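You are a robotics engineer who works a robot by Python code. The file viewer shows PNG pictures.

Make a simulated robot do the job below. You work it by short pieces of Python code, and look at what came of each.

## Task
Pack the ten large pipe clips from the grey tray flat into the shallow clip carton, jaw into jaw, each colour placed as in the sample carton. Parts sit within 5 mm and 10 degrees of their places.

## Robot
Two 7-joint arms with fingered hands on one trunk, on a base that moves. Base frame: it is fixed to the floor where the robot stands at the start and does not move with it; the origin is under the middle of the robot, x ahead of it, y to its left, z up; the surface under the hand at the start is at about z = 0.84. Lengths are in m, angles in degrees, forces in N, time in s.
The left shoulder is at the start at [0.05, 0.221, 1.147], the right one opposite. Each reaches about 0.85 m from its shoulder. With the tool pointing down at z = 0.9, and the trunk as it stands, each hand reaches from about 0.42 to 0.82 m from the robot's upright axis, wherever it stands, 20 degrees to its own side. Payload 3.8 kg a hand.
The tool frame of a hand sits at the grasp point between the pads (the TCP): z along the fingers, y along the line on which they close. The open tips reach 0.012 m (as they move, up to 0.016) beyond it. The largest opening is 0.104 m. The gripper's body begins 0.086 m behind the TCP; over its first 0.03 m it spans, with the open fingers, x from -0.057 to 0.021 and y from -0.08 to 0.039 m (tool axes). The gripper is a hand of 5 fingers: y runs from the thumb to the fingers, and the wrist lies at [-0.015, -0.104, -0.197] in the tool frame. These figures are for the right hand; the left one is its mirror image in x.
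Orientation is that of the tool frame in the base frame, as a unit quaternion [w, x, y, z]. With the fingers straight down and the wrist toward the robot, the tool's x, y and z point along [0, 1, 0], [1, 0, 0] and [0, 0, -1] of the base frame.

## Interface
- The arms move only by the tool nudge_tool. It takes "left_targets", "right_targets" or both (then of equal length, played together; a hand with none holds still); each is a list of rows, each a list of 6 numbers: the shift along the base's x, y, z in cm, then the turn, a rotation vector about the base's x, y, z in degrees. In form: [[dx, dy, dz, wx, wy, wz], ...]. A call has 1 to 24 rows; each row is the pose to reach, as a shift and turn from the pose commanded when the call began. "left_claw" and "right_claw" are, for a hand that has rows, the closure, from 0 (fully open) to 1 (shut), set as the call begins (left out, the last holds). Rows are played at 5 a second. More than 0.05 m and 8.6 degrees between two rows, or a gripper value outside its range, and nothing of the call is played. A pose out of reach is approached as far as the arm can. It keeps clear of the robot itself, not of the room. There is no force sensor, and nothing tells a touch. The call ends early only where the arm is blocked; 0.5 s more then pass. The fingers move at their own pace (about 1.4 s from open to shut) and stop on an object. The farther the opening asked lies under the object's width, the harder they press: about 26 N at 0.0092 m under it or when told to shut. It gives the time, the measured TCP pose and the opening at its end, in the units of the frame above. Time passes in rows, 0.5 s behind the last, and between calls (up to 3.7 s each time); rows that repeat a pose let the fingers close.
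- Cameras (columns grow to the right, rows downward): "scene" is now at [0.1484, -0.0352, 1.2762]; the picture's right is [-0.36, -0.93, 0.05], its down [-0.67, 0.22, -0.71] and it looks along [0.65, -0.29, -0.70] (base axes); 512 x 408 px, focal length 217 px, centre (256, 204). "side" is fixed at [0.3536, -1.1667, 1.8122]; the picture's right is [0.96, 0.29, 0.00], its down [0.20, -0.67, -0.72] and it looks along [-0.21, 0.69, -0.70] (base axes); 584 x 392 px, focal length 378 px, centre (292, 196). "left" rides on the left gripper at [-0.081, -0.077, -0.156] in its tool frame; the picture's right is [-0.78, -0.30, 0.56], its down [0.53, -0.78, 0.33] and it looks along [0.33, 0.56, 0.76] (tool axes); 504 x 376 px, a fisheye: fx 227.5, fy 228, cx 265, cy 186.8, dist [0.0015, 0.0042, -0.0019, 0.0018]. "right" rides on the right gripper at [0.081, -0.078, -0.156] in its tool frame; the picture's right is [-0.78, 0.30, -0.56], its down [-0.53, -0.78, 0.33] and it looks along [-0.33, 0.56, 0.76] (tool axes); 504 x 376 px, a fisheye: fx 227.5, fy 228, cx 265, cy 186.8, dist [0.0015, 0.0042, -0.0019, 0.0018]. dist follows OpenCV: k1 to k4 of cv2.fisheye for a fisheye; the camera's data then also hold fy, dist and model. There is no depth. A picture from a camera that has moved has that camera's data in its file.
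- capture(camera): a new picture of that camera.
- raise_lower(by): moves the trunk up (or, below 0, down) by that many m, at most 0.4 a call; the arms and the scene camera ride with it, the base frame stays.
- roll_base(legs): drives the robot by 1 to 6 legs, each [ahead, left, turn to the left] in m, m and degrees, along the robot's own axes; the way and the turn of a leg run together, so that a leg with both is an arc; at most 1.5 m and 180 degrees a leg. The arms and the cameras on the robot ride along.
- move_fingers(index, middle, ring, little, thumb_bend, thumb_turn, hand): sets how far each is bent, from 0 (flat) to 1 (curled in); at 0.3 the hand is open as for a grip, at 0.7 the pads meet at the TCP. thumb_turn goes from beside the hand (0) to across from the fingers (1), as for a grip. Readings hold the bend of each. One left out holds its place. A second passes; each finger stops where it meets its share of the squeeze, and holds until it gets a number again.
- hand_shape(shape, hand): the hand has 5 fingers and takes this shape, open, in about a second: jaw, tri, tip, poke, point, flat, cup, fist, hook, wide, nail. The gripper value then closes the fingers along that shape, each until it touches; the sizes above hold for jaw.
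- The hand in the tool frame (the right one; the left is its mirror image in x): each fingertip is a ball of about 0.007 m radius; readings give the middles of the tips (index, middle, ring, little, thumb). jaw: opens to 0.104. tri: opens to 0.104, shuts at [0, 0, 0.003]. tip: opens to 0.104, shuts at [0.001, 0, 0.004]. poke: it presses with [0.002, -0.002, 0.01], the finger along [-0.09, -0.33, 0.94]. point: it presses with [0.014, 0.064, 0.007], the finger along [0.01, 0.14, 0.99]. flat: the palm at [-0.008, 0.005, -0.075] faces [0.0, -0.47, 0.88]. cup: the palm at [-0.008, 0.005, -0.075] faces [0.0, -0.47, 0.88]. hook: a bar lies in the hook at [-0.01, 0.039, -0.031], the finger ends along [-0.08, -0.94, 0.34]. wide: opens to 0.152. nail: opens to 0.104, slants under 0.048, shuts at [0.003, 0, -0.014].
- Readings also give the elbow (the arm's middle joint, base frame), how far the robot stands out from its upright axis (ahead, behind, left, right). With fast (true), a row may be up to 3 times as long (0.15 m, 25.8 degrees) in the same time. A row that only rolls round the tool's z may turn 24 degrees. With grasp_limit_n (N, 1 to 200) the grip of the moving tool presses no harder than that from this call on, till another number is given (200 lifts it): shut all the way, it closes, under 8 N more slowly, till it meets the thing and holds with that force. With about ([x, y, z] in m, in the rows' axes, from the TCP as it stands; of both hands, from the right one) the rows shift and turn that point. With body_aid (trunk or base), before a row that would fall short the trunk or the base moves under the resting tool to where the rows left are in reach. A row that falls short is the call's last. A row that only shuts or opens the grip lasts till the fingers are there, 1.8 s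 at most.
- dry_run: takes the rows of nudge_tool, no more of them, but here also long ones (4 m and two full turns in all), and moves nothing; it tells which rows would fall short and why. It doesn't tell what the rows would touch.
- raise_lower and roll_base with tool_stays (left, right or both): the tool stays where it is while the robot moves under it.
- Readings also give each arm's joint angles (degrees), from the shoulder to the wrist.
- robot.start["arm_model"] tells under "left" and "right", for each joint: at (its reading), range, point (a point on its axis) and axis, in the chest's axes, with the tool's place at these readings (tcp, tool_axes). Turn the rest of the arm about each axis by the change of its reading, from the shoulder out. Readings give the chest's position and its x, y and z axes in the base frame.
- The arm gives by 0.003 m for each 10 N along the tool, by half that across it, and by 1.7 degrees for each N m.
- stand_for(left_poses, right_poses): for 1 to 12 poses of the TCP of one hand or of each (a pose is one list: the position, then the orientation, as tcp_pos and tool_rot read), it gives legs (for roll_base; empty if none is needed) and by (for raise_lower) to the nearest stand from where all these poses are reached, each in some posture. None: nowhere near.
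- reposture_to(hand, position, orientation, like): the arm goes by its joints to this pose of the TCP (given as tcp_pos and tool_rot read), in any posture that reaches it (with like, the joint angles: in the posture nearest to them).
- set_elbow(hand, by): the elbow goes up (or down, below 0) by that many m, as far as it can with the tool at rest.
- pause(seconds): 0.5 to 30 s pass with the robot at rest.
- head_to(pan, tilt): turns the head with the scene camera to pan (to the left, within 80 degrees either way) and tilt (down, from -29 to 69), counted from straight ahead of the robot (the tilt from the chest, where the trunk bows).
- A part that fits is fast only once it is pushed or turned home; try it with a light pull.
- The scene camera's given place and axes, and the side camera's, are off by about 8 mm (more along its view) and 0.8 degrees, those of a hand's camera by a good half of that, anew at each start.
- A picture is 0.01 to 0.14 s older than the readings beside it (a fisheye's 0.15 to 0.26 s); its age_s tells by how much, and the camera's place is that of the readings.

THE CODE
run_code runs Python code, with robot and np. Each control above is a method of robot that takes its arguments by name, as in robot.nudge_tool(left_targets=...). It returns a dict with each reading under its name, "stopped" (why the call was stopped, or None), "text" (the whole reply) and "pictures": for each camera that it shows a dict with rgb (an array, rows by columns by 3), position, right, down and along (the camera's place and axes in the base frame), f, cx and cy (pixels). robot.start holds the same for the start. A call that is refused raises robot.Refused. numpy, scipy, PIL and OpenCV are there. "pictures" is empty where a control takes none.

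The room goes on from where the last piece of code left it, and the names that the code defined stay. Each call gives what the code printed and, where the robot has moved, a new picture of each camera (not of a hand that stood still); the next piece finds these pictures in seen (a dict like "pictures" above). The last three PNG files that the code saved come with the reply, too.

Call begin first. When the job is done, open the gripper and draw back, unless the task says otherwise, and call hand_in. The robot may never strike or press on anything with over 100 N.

Request:
begin()

```text
The code runs in /workdir/runs/start0.
clock: 0.0
left_tcp_pos: [0.5018, -0.0475, 1.1511]
left_tool_rot: [0.0, 0.707, 0.707, 0.0]
left_grip_width: 0.104
left_shape: jaw
left_bend: [0.3, 0.3, 0.3, 0.3, 0.3, 0.97]
left_fingertips: [[-0.0059, 0.0581, 0.003], [0.0105, 0.0584, 0.0042], [0.0275, 0.0601, -0.0001], [0.0431, 0.0564, -0.0188], [0.0003, -0.0597, 0.0022]]
left_joint angles: [96.5, 6.3, -53.9, 91.8, 47.9, -115.2, 62.9]
left_elbow: [0.3442, 0.2281, 1.1552]
right_tcp_pos: [0.3709, -0.4658, 1.1312]
right_tool_rot: [0.0, 0.707, 0.707, -0.001]
right_grip_width: 0.1035
right_shape: jaw
right_bend: [0.3, 0.3, 0.3, 0.3, 0.3, 0.97]
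right_fingertips: [[0.0059, 0.0579, 0.0022], [-0.0104, 0.0586, 0.0038], [-0.0277, 0.0592, 0.0], [-0.0426, 0.057, -0.0187], [0.0006, -0.0588, 0.0023]]
right_joint angles: [18.1, 65.9, 43.8, 115.1, 75.7, -111.5, 8.1]
right_elbow: [0.0878, -0.4977, 1.0504]
trunk travel left (down, up): [-0.225, 0.231]
robot x, y, heading: [-0.001, 0.0033, 0.0]
stands out: [0.578, 0.316, 0.3, 0.56]
chest position: [0.0105, -0.0006, 1.1516]
chest axes: [[0.99, 0.0, -0.1411], [0.0, 1.0, 0.0001], [0.1411, -0.0001, 0.99]]
head pan, tilt: [-21.6, 37.2]
at 0 s; pictures: scene, right, left, side
```

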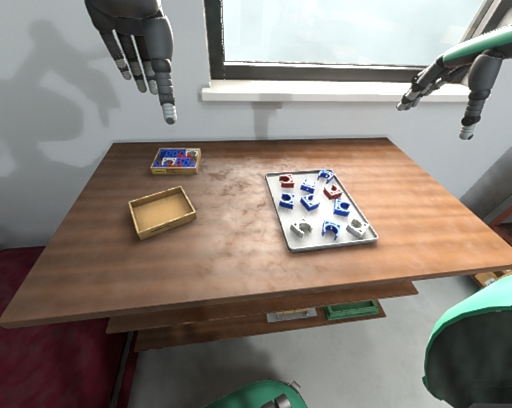

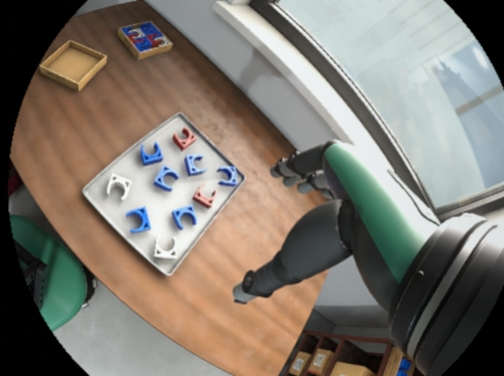

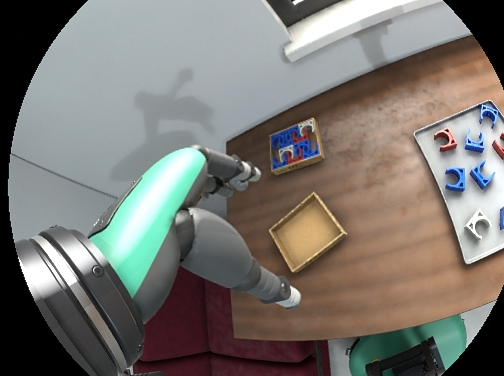

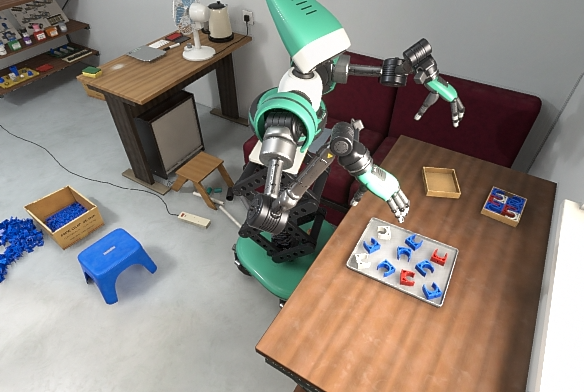

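```python
import numpy as np, cv2, json
from PIL import Image
s=robot.start
print(s.keys())
for k,v in s['pictures'].items():
    print(k,{a:(b if a!='rgb' else b.shape) for a,b in v.items()})
print(s['arm_model'])
def crop(pic,x0,y0,x1,y1,name,sc=6):
    im=pic['rgb'] if isinstance(pic,dict) else pic
    c=im[y0:y1,x0:x1]
    c=cv2.resize(c,None,fx=sc,fy=sc,interpolation=cv2.INTER_CUBIC)
    Image.fromarray(c).save(name)
crop(s['pictures']['left'],250,100,370,290,'a.png',6)
crop(s['pictures']['right'],70,100,260,290,'b.png',5)
crop(s['pictures']['side'],330,150,550,320,'c.png',5)
```

```text
dict_keys(['stopped', 'text', 'clock', 'left_tcp_pos', 'left_tool_rot', 'left_grip_width', 'left_shape', 'left_bend', 'left_fingertips', 'left_joint angles', 'left_elbow', 'right_tcp_pos', 'right_tool_rot', 'right_grip_width', 'right_shape', 'right_bend', 'right_fingertips', 'right_joint angles', 'right_elbow', 'trunk travel left (down, up)', 'robot x, y, heading', 'stands out', 'chest position', 'chest axes', 'head pan, tilt', 'pictures', 'arm_model'])
scene {'position': array([ 0.1484, -0.0352,  1.2762]), 'right': array([-0.3648, -0.9297,  0.0519]), 'down': array([-0.6688,  0.2228, -0.7093]), 'along': array([ 0.6478, -0.2934, -0.703 ]), 'f': 216.6, 'cx': 256.0, 'cy': 204.0, 'age_s': 0.045, 'rgb': (408, 512, 3)}
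right {'position': array([ 0.2952, -0.3844,  1.285 ]), 'right': array([ 0.2963, -0.7754,  0.5576]), 'down': array([-0.7766, -0.5354, -0.3319]), 'along': array([ 0.5559, -0.3347, -0.7609]), 'f': 227.5, 'cx': 265.0, 'cy': 186.8, 'fy': 228.0, 'dist': array([ 0.0015,  0.0042, -0.0019,  0.0018]), 'model': 'fisheye', 'age_s': 0.206, 'rgb': (376, 504, 3)}
left {'position': array([ 0.4232, -0.1289,  1.3062]), 'right': array([-0.2957, -0.7764, -0.5566]), 'down': array([-0.7764,  0.5347, -0.3333]), 'along': array([ 0.5565,  0.3336, -0.761 ]), 'f': 227.5, 'cx': 265.0, 'cy': 186.8, 'fy': 228.0, 'dist': array([ 0.0015,  0.0042, -0.0019,  0.0018]), 'model': 'fisheye', 'age_s': 0.194, 'rgb': (376, 504, 3)}
side {'position': array([ 0.3536, -1.1667,  1.8122]), 'right': array([0.958 , 0.2868, 0.    ]), 'down': array([ 0.2   , -0.668 , -0.7168]), 'along': array([-0.2056,  0.6867, -0.6973]), 'f': 378.3, 'cx': 292.0, 'cy': 196.0, 'age_s': 0.066, 'rgb': (392, 584, 3)}
{'left': {'at': [96.51, 6.3, -53.86, 91.82, 47.92, -115.17, 62.91], 'range': [[-66.0, 170.0], [-23.0, 147.0], [-147.0, 147.0], [2.0, 144.0], [-164.0, 164.0], [-115.0, 115.0], [-172.0, 172.0]], 'point': [[0.0397, 0.1522, 0.0002], [0.0397, 0.2213, 0.0002], [0.1262, 0.2309, 0.0101], [0.3287, 0.2296, 0.0508], [0.3568, 0.1475, 0.1169], [0.3545, -0.0322, 0.249], [0.3935, -0.0322, 0.2101]], 'axis': [[0.0, -1.0, 0.0001], [-0.1137, 0.0001, 0.9935], [-0.9875, -0.1098, -0.113], [0.1561, -0.5863, -0.7949], [0.0103, 0.8057, -0.5922], [-0.6284, -0.4555, -0.6306], [-0.7083, 0.0001, 0.7059]], 'slides': [False, False, False, False, False, False, False], 'tcp': [0.4857, -0.0472, 0.0684], 'tool_axes': [[0.0, 1.0, -0.0001], [0.99, 0.0, 0.1409], [0.1409, -0.0001, -0.99]]}, 'right': {'at': [18.1, 65.91, 43.78, 115.05, 75.69, -111.53, 8.08], 'range':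 [[-66.0, 170.0], [-23.0, 147.0], [-147.0, 147.0], [2.0, 144.0], [-164.0, 164.0], [-115.0, 115.0], [-172.0, 172.0]], 'point': [[0.0397, -0.1519, 0.0002], [0.0397, -0.2209, 0.0003], [0.0508, -0.3009, -0.0337], [0.0912, -0.4959, -0.0886], [0.1417, -0.5102, 0.007], [0.2287, -0.481, 0.2103], [0.2676, -0.481, 0.1715]], 'axis': [[0.0, -1.0, 0.0001], [-0.9504, 0.0, -0.3109], [0.1269, -0.913, -0.3878], [-0.8625, -0.2946, 0.4114], [0.39, 0.1308, 0.9115], [0.0991, -0.9901, 0.0997], [0.7084, -0.0001, -0.7058]], 'slides': [False, False, False, False, False, False, False], 'tcp': [0.3599, -0.466, 0.0297], 'tool_axes': [[0.0, 1.0, -0.0002], [0.99, 0.0, 0.141], [0.141, -0.0002, -0.99]]}}
at 0 s; pictures: a.png, b.png, c.png
```

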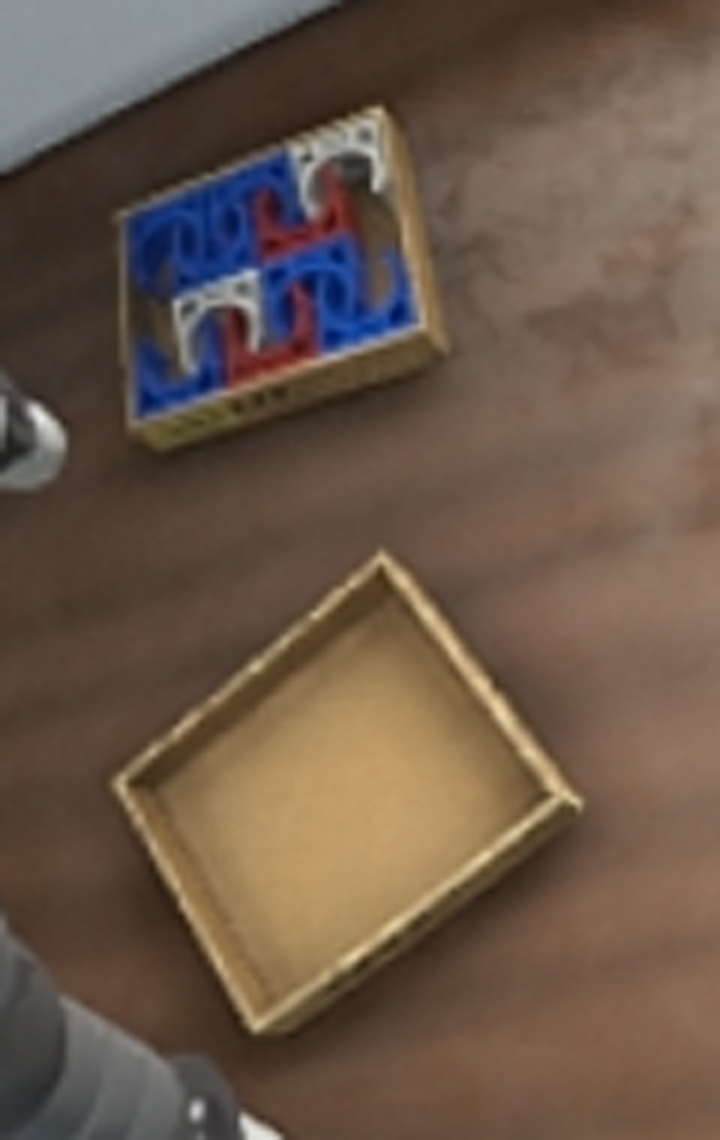

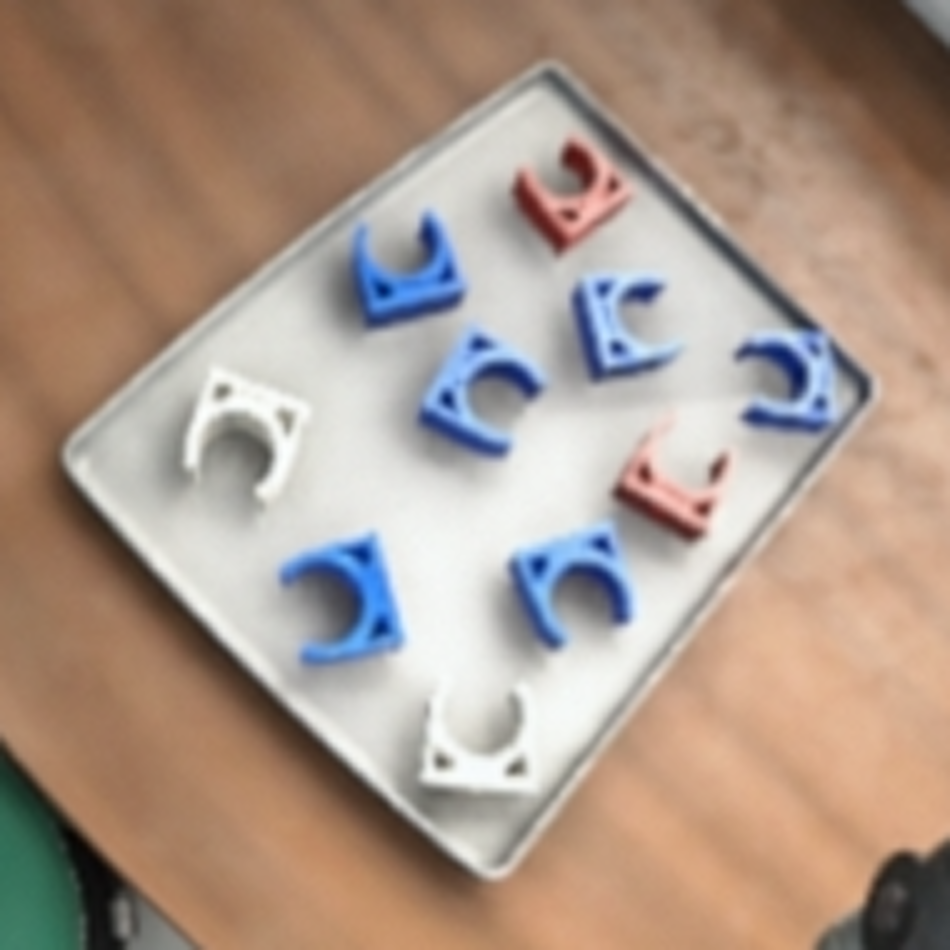

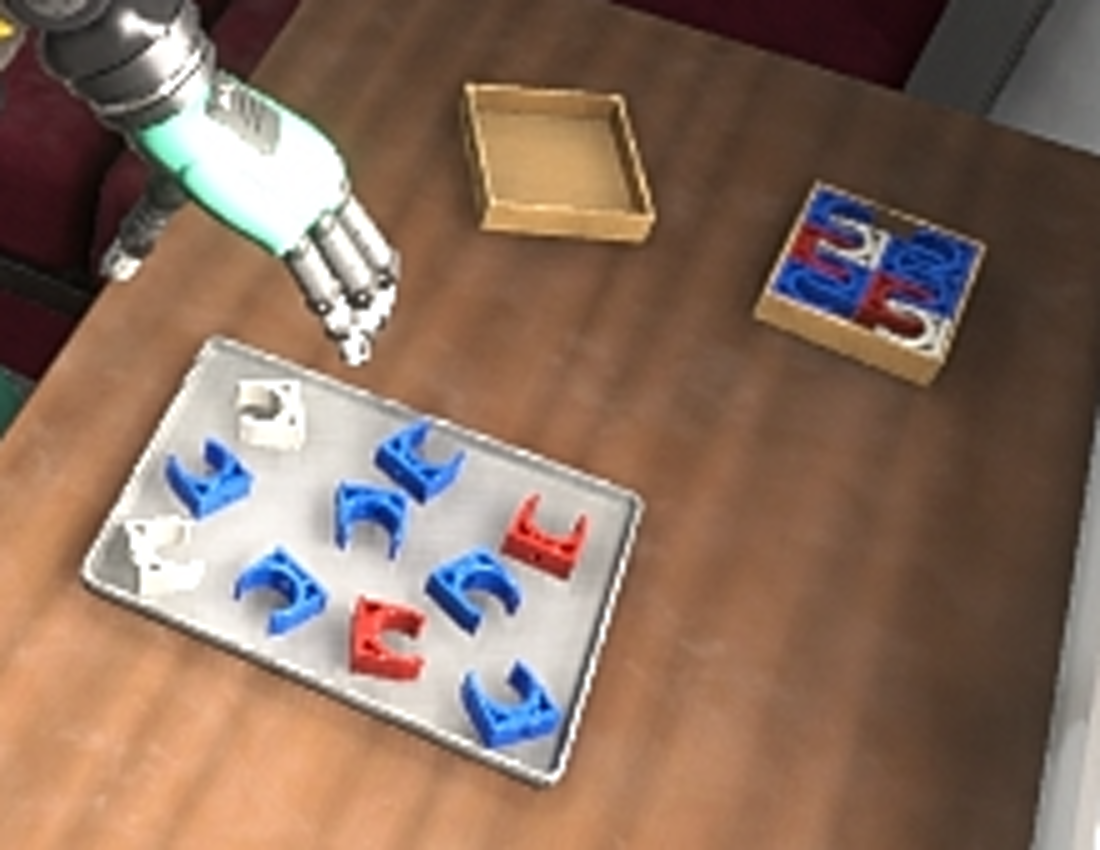

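```python
from scipy.spatial.transform import Rotation as Rot
def camR(pic):
    R=np.array([pic['right'],pic['down'],pic['along']],float)
    u,_,vt=np.linalg.svd(R); return u@vt
def project(pic,P):
    P=np.asarray(P,float)
    Q=(P-np.asarray(pic['position']))@camR(pic).T
    if pic.get('model')=='fisheye':
        r=np.hypot(Q[...,0],Q[...,1])+1e-12
        th=np.arctan2(r,Q[...,2]); k=pic['dist']
        td=th*(1+k[0]*th**2+k[1]*th**4+k[2]*th**6+k[3]*th**8)
        return np.stack([pic['cx']+pic['f']*td*Q[...,0]/r,pic['cy']+pic['fy']*td*Q[...,1]/r],-1)
    return np.stack([pic['cx']+pic['f']*Q[...,0]/Q[...,2],pic['cy']+pic['f']*Q[...,1]/Q[...,2]],-1)
def ray(pic,uv):
    uv=np.asarray(uv,float)
    if pic.get('model')=='fisheye':
        x=(uv[...,0]-pic['cx'])/pic['f']; y=(uv[...,1]-pic['cy'])/pic['fy']
        td=np.hypot(x,y)+1e-12; th=td.copy(); k=pic['dist']
        for i in range(12): th=td/(1+k[0]*th**2+k[1]*th**4+k[2]*th**6+k[3]*th**8)
        d=np.stack([np.sin(th)*x/td,np.sin(th)*y/td,np.cos(th)],-1)
    else:
        d=np.stack([(uv[...,0]-pic['cx'])/pic['f'],(uv[...,1]-pic['cy'])/pic['f'],np.ones(uv.shape[:-1])],-1)
        d/=np.linalg.norm(d,axis=-1,keepdims=True)
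    return d@camR(pic)
def unproj(pic,uv,z):
    d=ray(pic,uv); p=np.asarray(pic['position'])
    t=(z-p[2])/d[...,2]
    return p+d*t[...,None]
def ortho(pic,z,cx,cy,hw,hh,res=0.0005,grid=0.02,name=None):
    # picture: up=+x, left=+y
    W=int(2*hw/res);H=int(2*hh/res)
    jj,ii=np.meshgrid(np.arange(W),np.arange(H))
    P=np.stack([cx+hh-ii*res,cy+hw-jj*res,np.full(jj.shape,z)],-1)
    uv=project(pic,P).astype(np.float32)
    im=cv2.remap(pic['rgb'],uv[...,0],uv[...,1],cv2.INTER_CUBIC)
    if grid:
        for x in np.arange(np.ceil((cx-hh)/grid),np.floor((cx+hh)/grid)+1)*grid:
            i=int(round((cx+hh-x)/res)); cv2.line(im,(0,i),(10,i),(255,255,0),1); cv2.putText(im,'%.2f'%x,(12,i+4),0,0.4,(255,255,0),1)
            for y in np.arange(np.ceil((cy-hw)/grid),np.floor((cy+hw)/grid)+1)*grid:
                j=int(round((cy+hw-y)/res)); cv2.circle(im,(j,i),1,(0,255,0),-1)
        for y in np.arange(np.ceil((cy-hw)/grid),np.floor((cy+hw)/grid)+1)*grid:
            j=int(round((cy+hw-y)/res)); cv2.line(im,(j,0),(j,10),(255,255,0),1); cv2.putText(im,'%.2f'%y,(j-16,22),0,0.4,(255,255,0),1)
    if name: Image.fromarray(im).save(name)
    return im
P0=s['pictures']
for k,n in zip(['left','right','side'],'abc'):
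    ortho(P0[k],0.86,0.55,-0.15,0.45,0.3,0.0008,0.05,n+'.png')
```

```text
at 0 s; pictures: a.png, b.png, c.png
```

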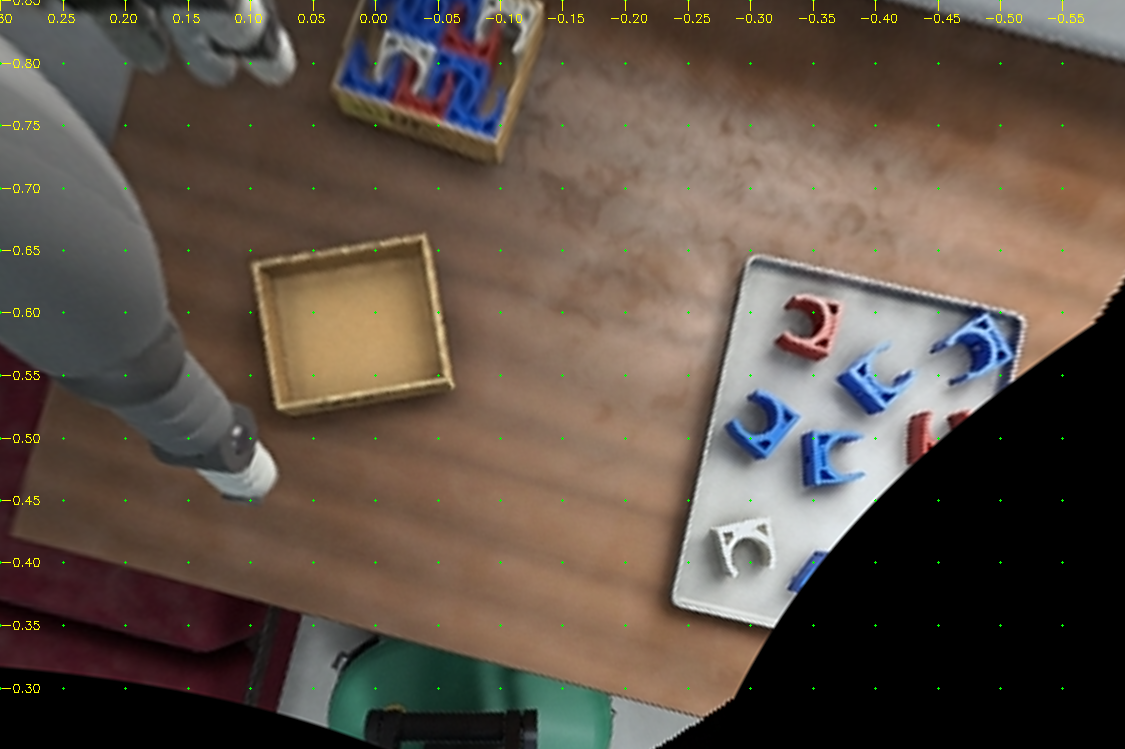

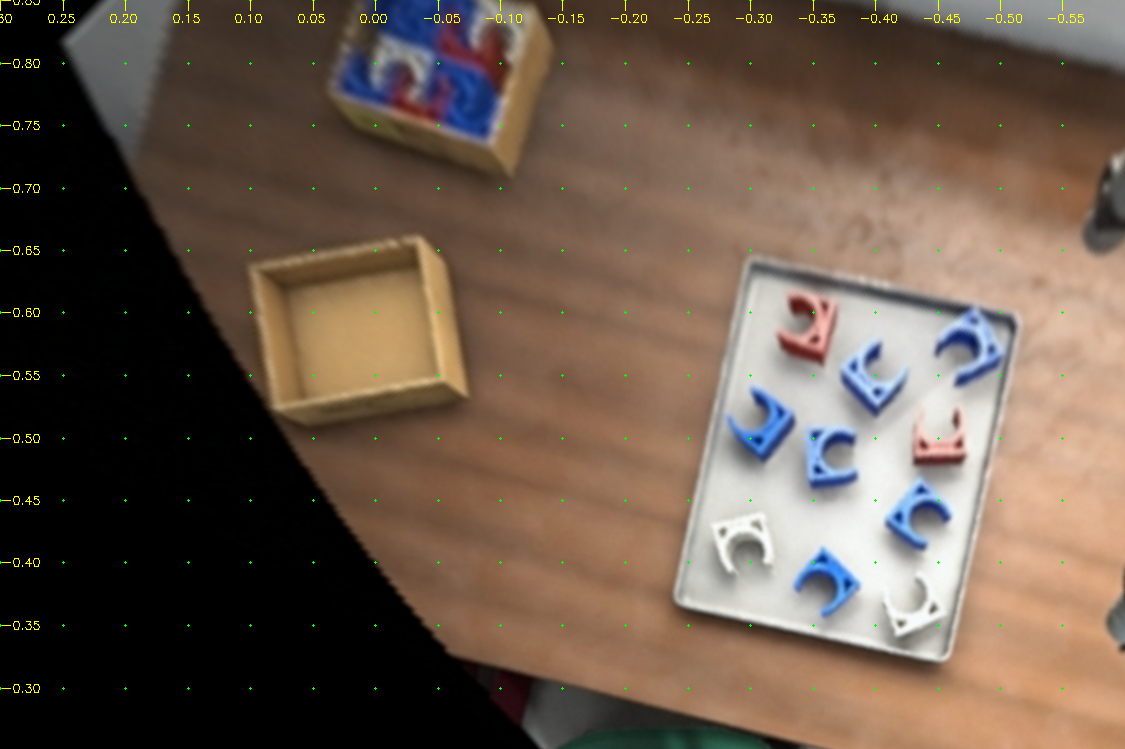

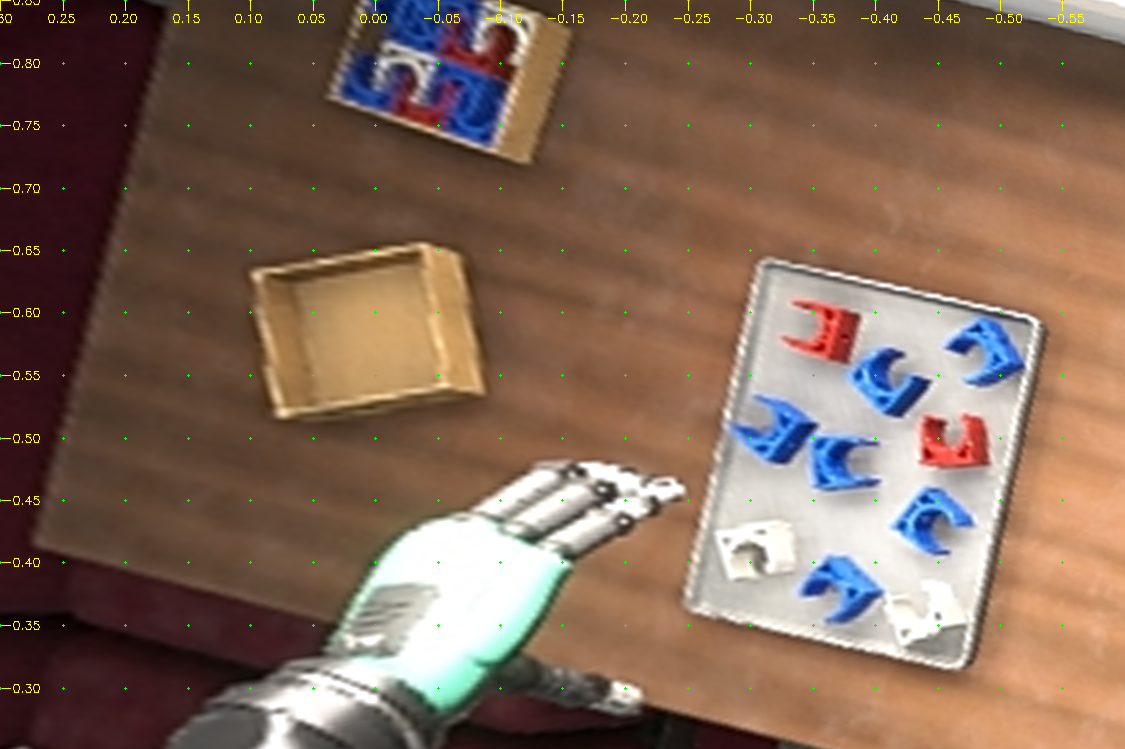

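```python
import time
def q2R(q): return Rot.from_quat([q[1],q[2],q[3],q[0]])
def R2q(R):
    q=R.as_quat(); return [q[3],q[0],q[1],q[2]]
RD=Rot.from_matrix(np.array([[0,1,0],[1,0,0],[0,0,-1.]]).T)
def Rdown(yaw=0,pitch=0,roll=0):
    # pitch>0: fingers swing forward (away from wrist) ; in yawed frame
    return Rot.from_euler('z',yaw,degrees=True)*Rot.from_euler('y',-pitch,degrees=True)*Rot.from_euler('x',roll,degrees=True)*RD
last=dict(s)
cmd={h:(np.array(s[h+'_tcp_pos']),q2R(s[h+'_tool_rot'])) for h in ('left','right')}
def upd(r):
    global last
    last=r
    return r
def meas(h): return np.array(last[h+'_tcp_pos']),q2R(last[h+'_tool_rot'])
def sync(h=None):
    for k in ([h] if h else ['left','right']): cmd[k]=meas(k)
def rows_to(h,wps,step=0.03,astep=7.0):
    p0,R0=cmd[h]; rows=[]; pa,Ra=p0,R0
    for (p,R) in wps:
        p=np.array(p,float); R=Ra if R is None else R
        rv=(R*Ra.inv()).as_rotvec()
        n=max(1,int(np.ceil(np.linalg.norm(p-pa)/step-1e-6)),int(np.ceil(np.degrees(np.linalg.norm(rv))/astep-1e-6)))
        for i in range(1,n+1):
            rows.append((pa+(p-pa)*i/n,Rot.from_rotvec(rv*i/n)*Ra))
        pa,Ra=p,R
    return rows
def rel(h,rows):
    p0,R0=cmd[h]
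    return [list(map(float,np.r_[(p-p0)*100,np.degrees((R*R0.inv()).as_rotvec())])) for p,R in rows]
def dry(h,wps):
    rows=rows_to(h,wps,0.1,25)
    r=robot.dry_run(**{h+'_targets':rel(h,rows)})
    return r['text']
def go(h,wps,step=0.03,astep=7.0,claw=None,hold=0,quiet=False,**kw):
    rows=rows_to(h,wps,step,astep); rows+= [rows[-1]]*hold
    first=True
    while rows:
        ch,rows=rows[:24],rows[24:]
        a={h+'_targets':rel(h,ch)}; a.update(kw)
        if first and claw is not None: a[h+'_claw']=claw
        first=False
        r=upd(robot.nudge_tool(**a))
        cmd[h]=ch[-1]
        p,R=meas(h)
        if r['stopped']:
            print('STOPPED',r['stopped']); print(r['text'][:600]); sync(h); break
    e=(p-cmd[h][0])*1000; ea=np.degrees((R*cmd[h][1].inv()).as_rotvec())
    if not quiet: print(h,'at',p,'err mm',e.round(1),'deg',ea.round(2),'grip',r[h+'_grip_width'],'J',r[h+'_joint angles'])
    return r
CAM={'left':np.array([-0.081,-0.077,-0.156]),'right':np.array([0.081,-0.078,-0.156])}
for pitch in (0,20,40):
    R=Rdown(0,pitch)
    c=np.array([0.72,-0.08,1.02]); p=c-R.apply(CAM['left'])
    print(pitch,p); print(dry('left',[(p,R)]))
```

```text
0 [0.797 0.001 0.864]
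left hand would fall short: row 5 (row 5: the arm is stretched; short by 0.081 m and 0.0 degrees; the last pose is in reach with the trunk moved by -0.15 m; with body_aid the robot looks for a place from which the rows are in reach)
left fingertips at the last pose, as now bent (base frame): [[0.855, -0.005, 0.861], [0.856, 0.012, 0.86], [0.857, 0.029, 0.864], [0.854, 0.044, 0.883], [0.738, 0.001, 0.862]]
20 [0.84571147 0.001      0.8997435 ]
left hand would fall short: row 5 (row 5: the arm is stretched; short by 0.069 m and 3.0 degrees; the last pose is in reach with the trunk moved by -0.1 m; with body_aid the robot looks for a place from which the rows are in reach)
left fingertips at the last pose, as now bent (base frame): [[0.901, -0.005, 0.917], [0.902, 0.012, 0.917], [0.902, 0.029, 0.921], [0.893, 0.044, 0.937], [0.791, 0.001, 0.878]]
40 [0.87926029 0.001      0.94999171]
left hand would fall short: row 5 (row 5: the arm is stretched; short by 0.055 m and 5.0 degrees; the last pose is in reach with the trunk moved by -0.1 m; with body_aid the robot looks for a place from which the rows are in reach)
left fingertips at the last pose, as now bent (base frame): [[0.926, -0.005, 0.985], [0.927, 0.012, 0.985], [0.925, 0.029, 0.989], [0.911, 0.044, 1.002], [0.835, 0.001, 0.911]]
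at 0 s; pictures: scene, side
```

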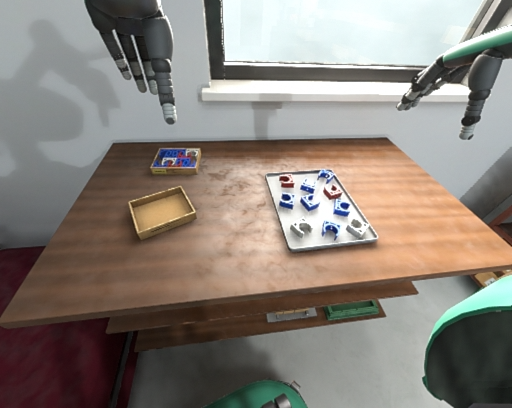

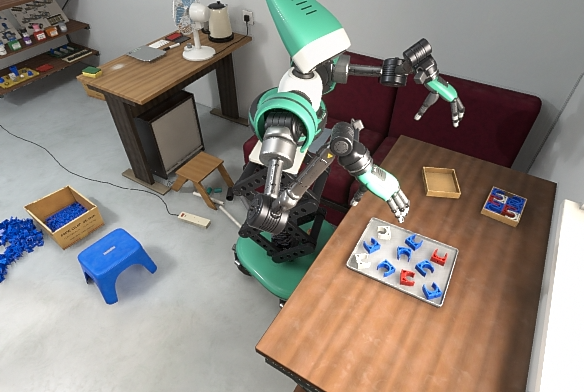

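```python
SHOTS=[]
def snap(cam,tag=''):
    r=upd(robot.capture(camera=cam)); pic=dict(r['pictures'][cam]); pic['cam']=cam; pic['tag']=tag
    for h in('left','right'):
        pic[h+'_p']=np.array(r[h+'_tcp_pos']); pic[h+'_q']=np.array(r[h+'_tool_rot']); pic[h+'_tips']=np.array(r[h+'_fingertips'])
    pic['chest']=r['chest position']; pic['base']=r['robot x, y, heading']
    SHOTS.append(pic); return pic
for k in ('left','right','scene','side'): snap(k,'start')
R=Rdown(0,20); c=np.array([0.66,-0.06,1.07]); p=c-R.apply(CAM['left'])
print(p,dry('left',[(p,R)]))
```

```text
Traceback (most recent call last):
  File "code4", line 9, in <module>
    for k in ('left','right','scene','side'): snap(k,'start')
                                              ~~~~^^^^^^^^^^^
  File "code4", line 6, in snap
    pic[h+'_p']=np.array(r[h+'_tcp_pos']); pic[h+'_q']=np.array(r[h+'_tool_rot']); pic[h+'_tips']=np.array(r[h+'_fingertips'])
                         ~^^^^^^^^^^^^^^
KeyError: 'left_tcp_pos'
at 0 s; pictures: none, as the robot has not moved
```

```python
print(last.keys(), last['text'])
last=dict(s)
def upd(r):
    global last
    last=dict(last); last.update(r)
    return r
def snap(cam,tag=''):
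    r=robot.capture(camera=cam); pic=dict(r['pictures'][cam]); pic['cam']=cam; pic['tag']=tag
    r=last
    for h in('left','right'):
        pic[h+'_p']=np.array(r[h+'_tcp_pos']); pic[h+'_q']=np.array(r[h+'_tool_rot']); pic[h+'_tips']=np.array(r[h+'_fingertips'])
    pic['chest']=r['chest position']; pic['base']=r['robot x, y, heading']
    SHOTS.append(pic); return pic
for k in ('left','right','scene','side'): snap(k,'start')
R=Rdown(0,20); c=np.array([0.66,-0.06,1.07]); p=c-R.apply(CAM['left'])
print(p,dry('left',[(p,R)]))
```

```text
dict_keys(['stopped', 'text', 'taken', 'pictures']) taken
[0.78571147 0.021      0.9497435 ] every row is in reach
left fingertips at the last pose, as now bent (base frame): [[0.841, 0.015, 0.967], [0.842, 0.032, 0.967], [0.842, 0.049, 0.971], [0.833, 0.064, 0.987], [0.731, 0.021, 0.928]]
at 0 s; pictures: scene, side
```

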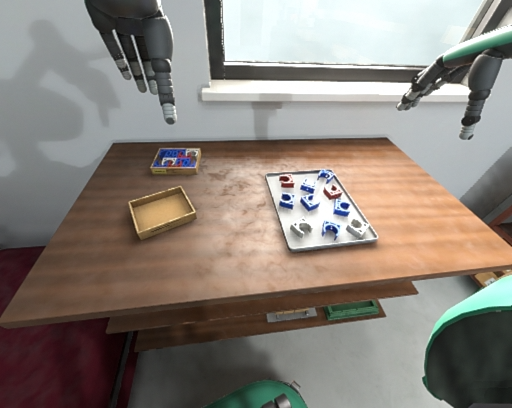

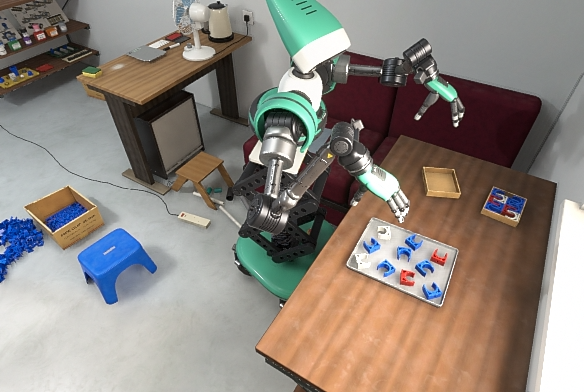

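```python
go('left',[((0.62,0.10,1.0),Rdown(0,10))],hold=1)
a=snap('left','v1')
go('left',[((0.786,0.05,0.95),Rdown(0,20))],hold=1)
b=snap('left','v2')
ortho(a,0.865,0.59,0.02,0.1,0.1,0.00025,0.02,'a.png')
ortho(b,0.86,0.81,-0.055,0.1,0.1,0.00025,0.02,'b.png')
```

```text
left at [0.6202 0.1011 1.0009] err mm [0.2 1.1 0.9] deg [ 0.02 -0.06 -0.24] grip 0.104 J [83.0, 36.8, -67.2, 99.6, 40.4, -79.4, 57.2]
left at [0.7854 0.0495 0.9516] err mm [-0.6 -0.5  1.6] deg [-0.08  0.38 -0.01] grip 0.104 J [84.5, 8.1, -69.5, 47.1, 28.2, -50.3, 49.3]
at 4 s; pictures: scene, left, side, a.png, b.png
```

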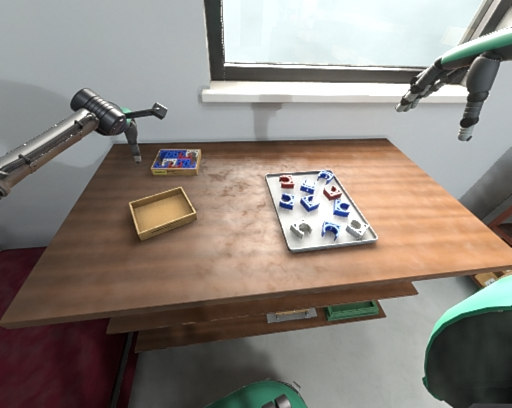

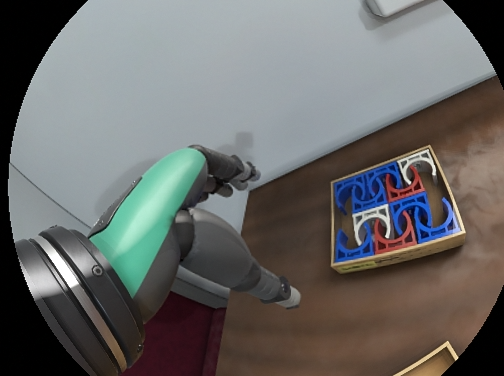

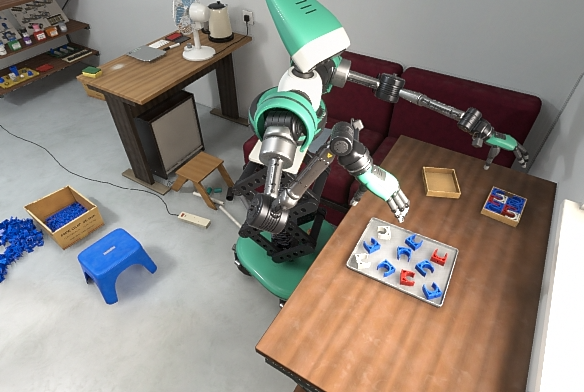

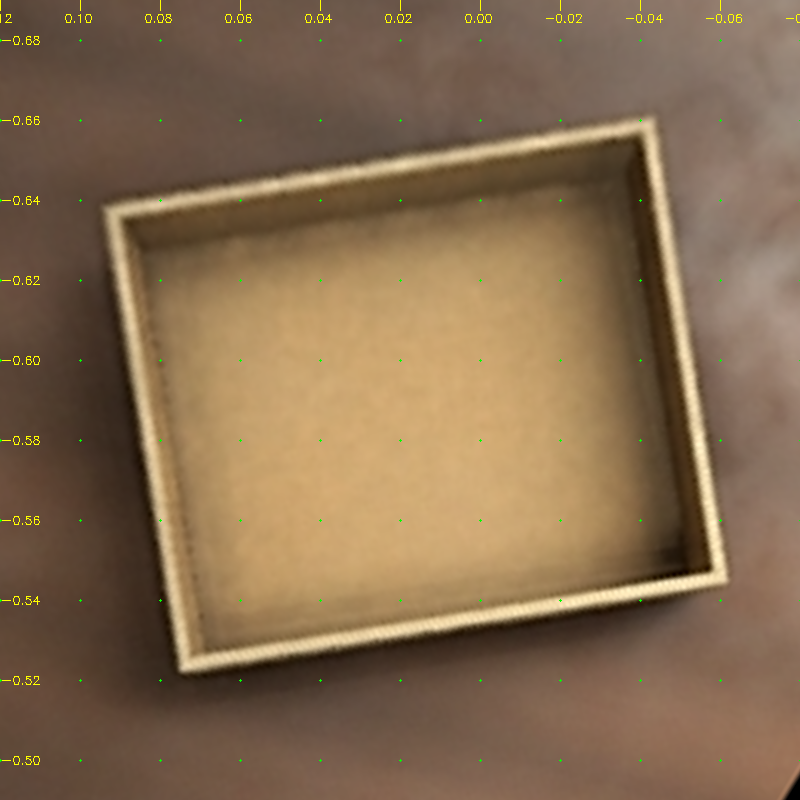

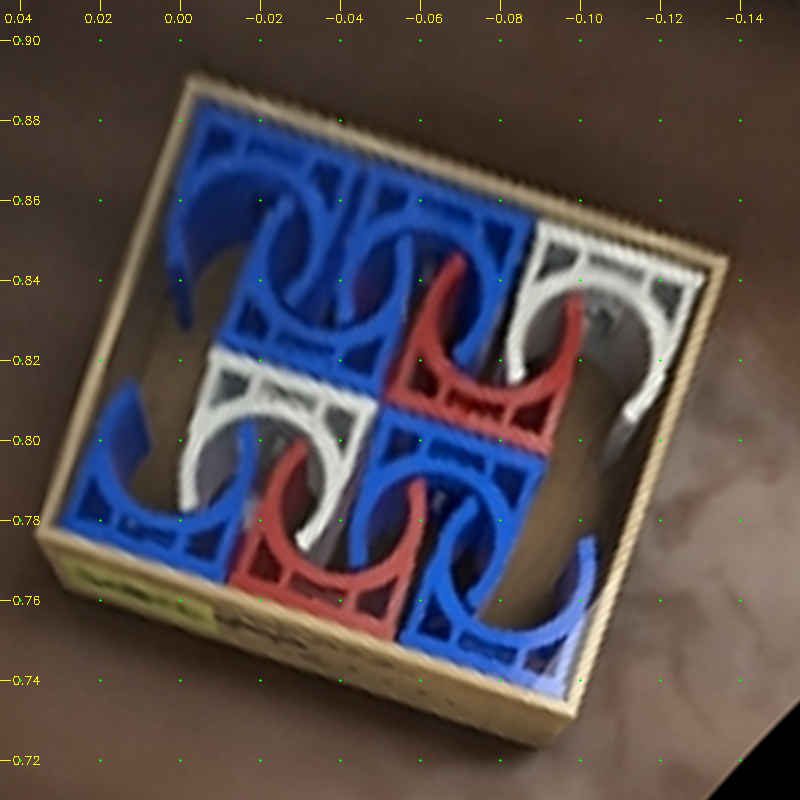

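```python
def posecam(h,c,R): return np.array(c)-R.apply(CAM[h])
V={}
V['s0']=b; V['c0']=a
upd(robot.hand_shape(shape='tip',hand='left'))
print(last['left_fingertips'],last['left_bend'])
for nm,c,R in [('s1',(0.67,-0.03,1.03),Rdown(0,25,20)),('s2',(0.63,-0.10,1.06),Rdown(-20,20,10))]:
    p=posecam('left',c,R); t=dry('left',[(p,R)]); print(nm,p,t)
```

```text
[[-0.0007, 0.0584, 0.002], [0.0091, -0.0032, -0.0419], [0.0242, -0.0074, -0.0522], [0.0358, -0.0092, -0.0565], [0.0003, -0.0597, 0.0022]] [0.31, 0.9, 0.93, 0.93, 0.3, 0.97]
s1 [0.79003012 0.09947024 0.95479211] every row is in reach
left fingertips at the last pose, as now bent (base frame): [[0.843, 0.1, 0.978], [0.768, 0.093, 0.993], [0.759, 0.105, 1.004], [0.754, 0.113, 1.014], [0.737, 0.1, 0.929]]
s2 [ 0.77939565 -0.04065908  0.95518781] every row is in reach
left fingertips at the last pose, as now bent (base frame): [[0.831, -0.059, 0.974], [0.762, -0.033, 0.996], [0.76, -0.017, 1.005], [0.76, -0.007, 1.014], [0.727, -0.021, 0.933]]
at 6 s; pictures: scene, left, side
```

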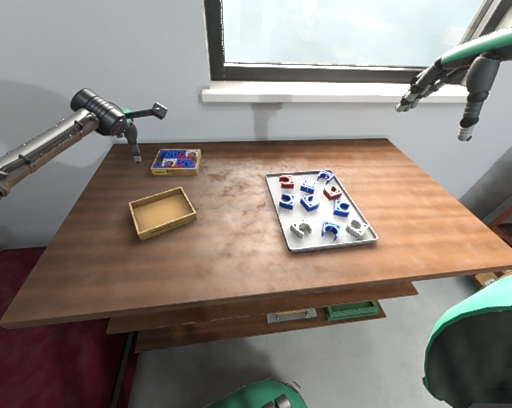

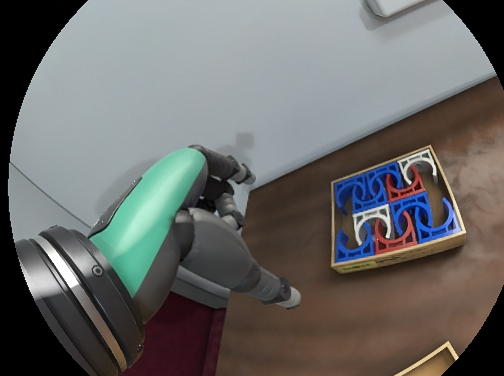

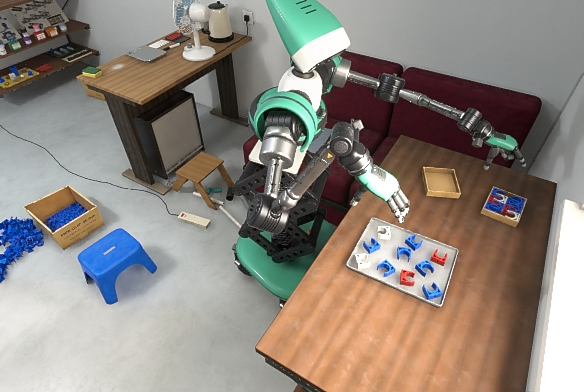

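```python
go('left',[(posecam('left',(0.67,-0.03,1.03),Rdown(0,25,20)),Rdown(0,25,20))],hold=2,claw=0.75); V['s1']=snap('left','s1')
print(last['left_fingertips'],last['left_bend'])
go('left',[(posecam('left',(0.63,-0.10,1.06),Rdown(-20,20,10)),Rdown(-20,20,10))],hold=2); V['s2']=snap('left','s2')
ims=[V['s1']['rgb'],V['s2']['rgb']]
for nm,c,R in [('c1',(0.57,0.03,1.06),Rdown(0,0,10)),('c2',(0.42,0.02,1.0),Rdown(0,30,20)),('c3',(0.55,0.14,1.06),Rdown(-60,10,10)),('c4',(0.52,-0.08,1.08),Rdown(15,5,10))]:
    p=posecam('left',c,R); t=dry('left',[(p,R)]); print(nm,p,t[:100])
    if t.startswith('every'):
        go('left',[(p,R)],hold=2); V[nm]=snap('left',nm); ims.append(V[nm]['rgb'])
def mosaic(ims,name,nc=2):
    ims=list(ims)
    H=max(i.shape[0] for i in ims);W=max(i.shape[1] for i in ims)
    ims=[np.pad(i,((0,H-i.shape[0]),(0,W-i.shape[1]),(0,0))) for i in ims]
    while len(ims)%nc: ims.append(np.zeros_like(ims[0]))
    Image.fromarray(np.vstack([np.hstack(ims[i:i+nc]) for i in range(0,len(ims),nc)])).save(name)
mosaic(ims,'a.png',3)
```

```text
left at [0.7894 0.0998 0.9539] err mm [-0.6  0.3 -0.9] deg [0.07 0.19 0.12] grip 0.0284 J [86.9, 6.4, -79.2, 45.4, 14.7, -58.9, 54.7]
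[[-0.0008, 0.0196, 0.0035], [0.0088, -0.0038, -0.0466], [0.0254, -0.0073, -0.0553], [0.0374, -0.0085, -0.0622], [0.0003, -0.0238, 0.0033]] [0.59, 0.93, 0.95, 0.96, 0.58, 1.0]
left at [ 0.7773 -0.0407  0.9545] err mm [-2.1 -0.  -0.7] deg [-0.02 -0.25 -0.12] grip 0.0248 J [89.4, -3.3, -77.7, 35.0, 39.1, -41.0, 32.2]
c1 [0.647      0.13685854 0.92043549] every row is in reach
left fingertips at the last pose, as now bent (base frame): [[0.667, 0.138, 0.
left at [0.647  0.138  0.9205] err mm [0.  1.1 0.1] deg [ 0.06  0.01 -0.08] grip 0.0247 J [85.6, 31.9, -77.2, 83.6, 44.4, -77.5, 48.9]
c2 [0.54612816 0.14947024 0.93553961] every row is in reach
left fingertips at the last pose, as now bent (base frame): [[0.565, 0.151, 0.
left at [0.5471 0.1494 0.9354] err mm [ 1.  -0.1 -0.1] deg [-0.08  0.03 -0.06] grip 0.0247 J [79.2, 45.9, -88.7, 123.1, 3.1, -92.8, 76.1]
c3 [0.69257487 0.10677016 0.9359267 ] every row is in reach
left fingertips at the last pose, as now bent (base frame): [[0.703, 0.09, 0.9
left at [0.6921 0.1086 0.9371] err mm [-0.5  1.8  1.2] deg [-0.02  0.16  0.21] grip 0.0247 J [91.8, 33.2, -84.8, 63.8, 104.5, -44.7, -40.5]
c4 [0.57818561 0.04621889 0.94767757] every row is in reach
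left fingertips at the last pose, as now bent (base frame): [[0.597, 0.052, 0.
left at [0.5792 0.0464 0.9468] err mm [ 1.   0.2 -0.9] deg [-0.   -0.11  0.14] grip 0.0247 J [105.9, 20.1, -100.7, 92.2, 54.4, -89.2, 86.6]
at 21 s; pictures: scene, left, side, a.png
```

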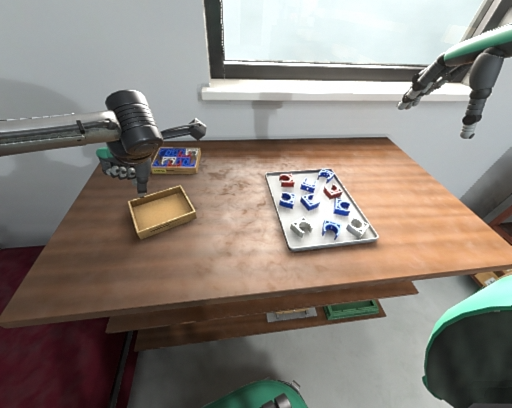

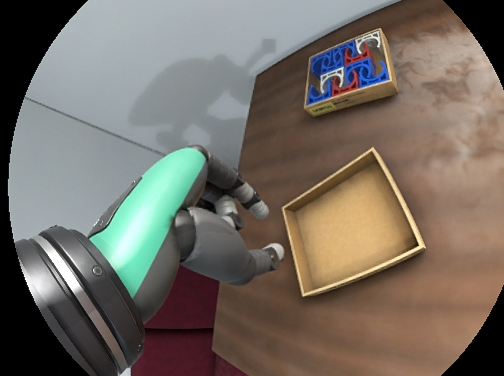

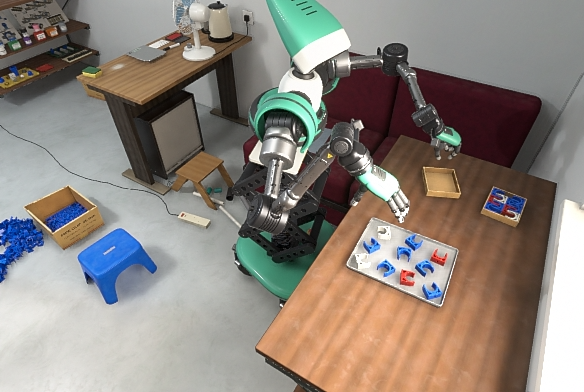

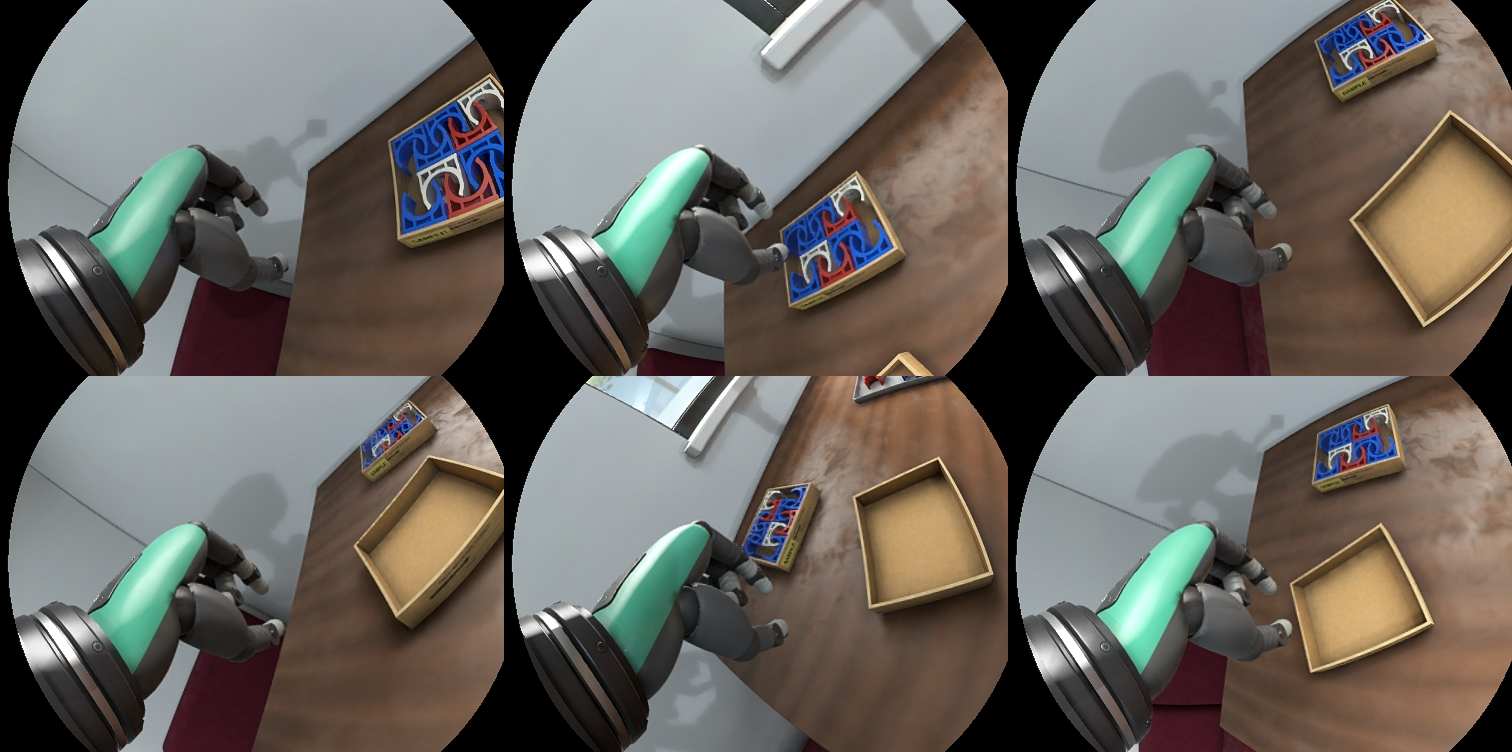

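```python
ims=[]
go('left',[((0.58,0.0,0.98),Rdown(0,10))])
for nm,c,R in [('t1',(0.50,-0.25,1.06),Rdown(-20,5,10)),('t2',(0.40,-0.27,1.06),Rdown(-40,5,5))]:
    p=posecam('left',c,R); t=dry('left',[(p,R)]); print(nm,p,t[:200])
    if t.startswith('every'):
        go('left',[(p,R)],hold=2); V[nm]=snap('left',nm); ims.append(V[nm]['rgb'])
mosaic(ims,'a.png',2)
```

```text
left at [5.807e-01 2.000e-04 9.833e-01] err mm [0.7 0.2 3.3] deg [ 0.1  -0.3  -0.24] grip 0.0247 J [106.3, 25.6, -97.5, 100.3, 49.8, -74.8, 82.5]
t1 [ 0.62005905 -0.17998143  0.92767757] every row is in reach
left fingertips at the last pose, as now bent (base frame): [[0.639, -0.186, 0.926], [0.612, -0.176, 0.975], [0.614, -0.162, 0.987], [0.615, -0.152, 0.994], [0.601, -0.172, 0.923
left at [ 0.6189 -0.1795  0.9276] err mm [-1.2  0.5 -0.1] deg [-0.19  0.17  0.17] grip 0.0247 J [96.2, -13.6, -93.8, 50.0, 52.4, -64.3, 51.2]
t2 [ 0.52927256 -0.25538823  0.91892874] every row is in reach
left fingertips at the last pose, as now bent (base frame): [[0.545, -0.268, 0.917], [0.526, -0.246, 0.966], [0.533, -0.232, 0.977], [0.538, -0.223, 0.983], [0.513, -0.242, 0.915
left at [ 0.5297 -0.257   0.9163] err mm [ 0.4 -1.6 -2.6] deg [ 0.12  0.04 -0.06] grip 0.0247 J [92.9, -12.1, -91.0, 63.9, 53.5, -58.2, 44.4]
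at 25 s; pictures: scene, left, side, a.png
```

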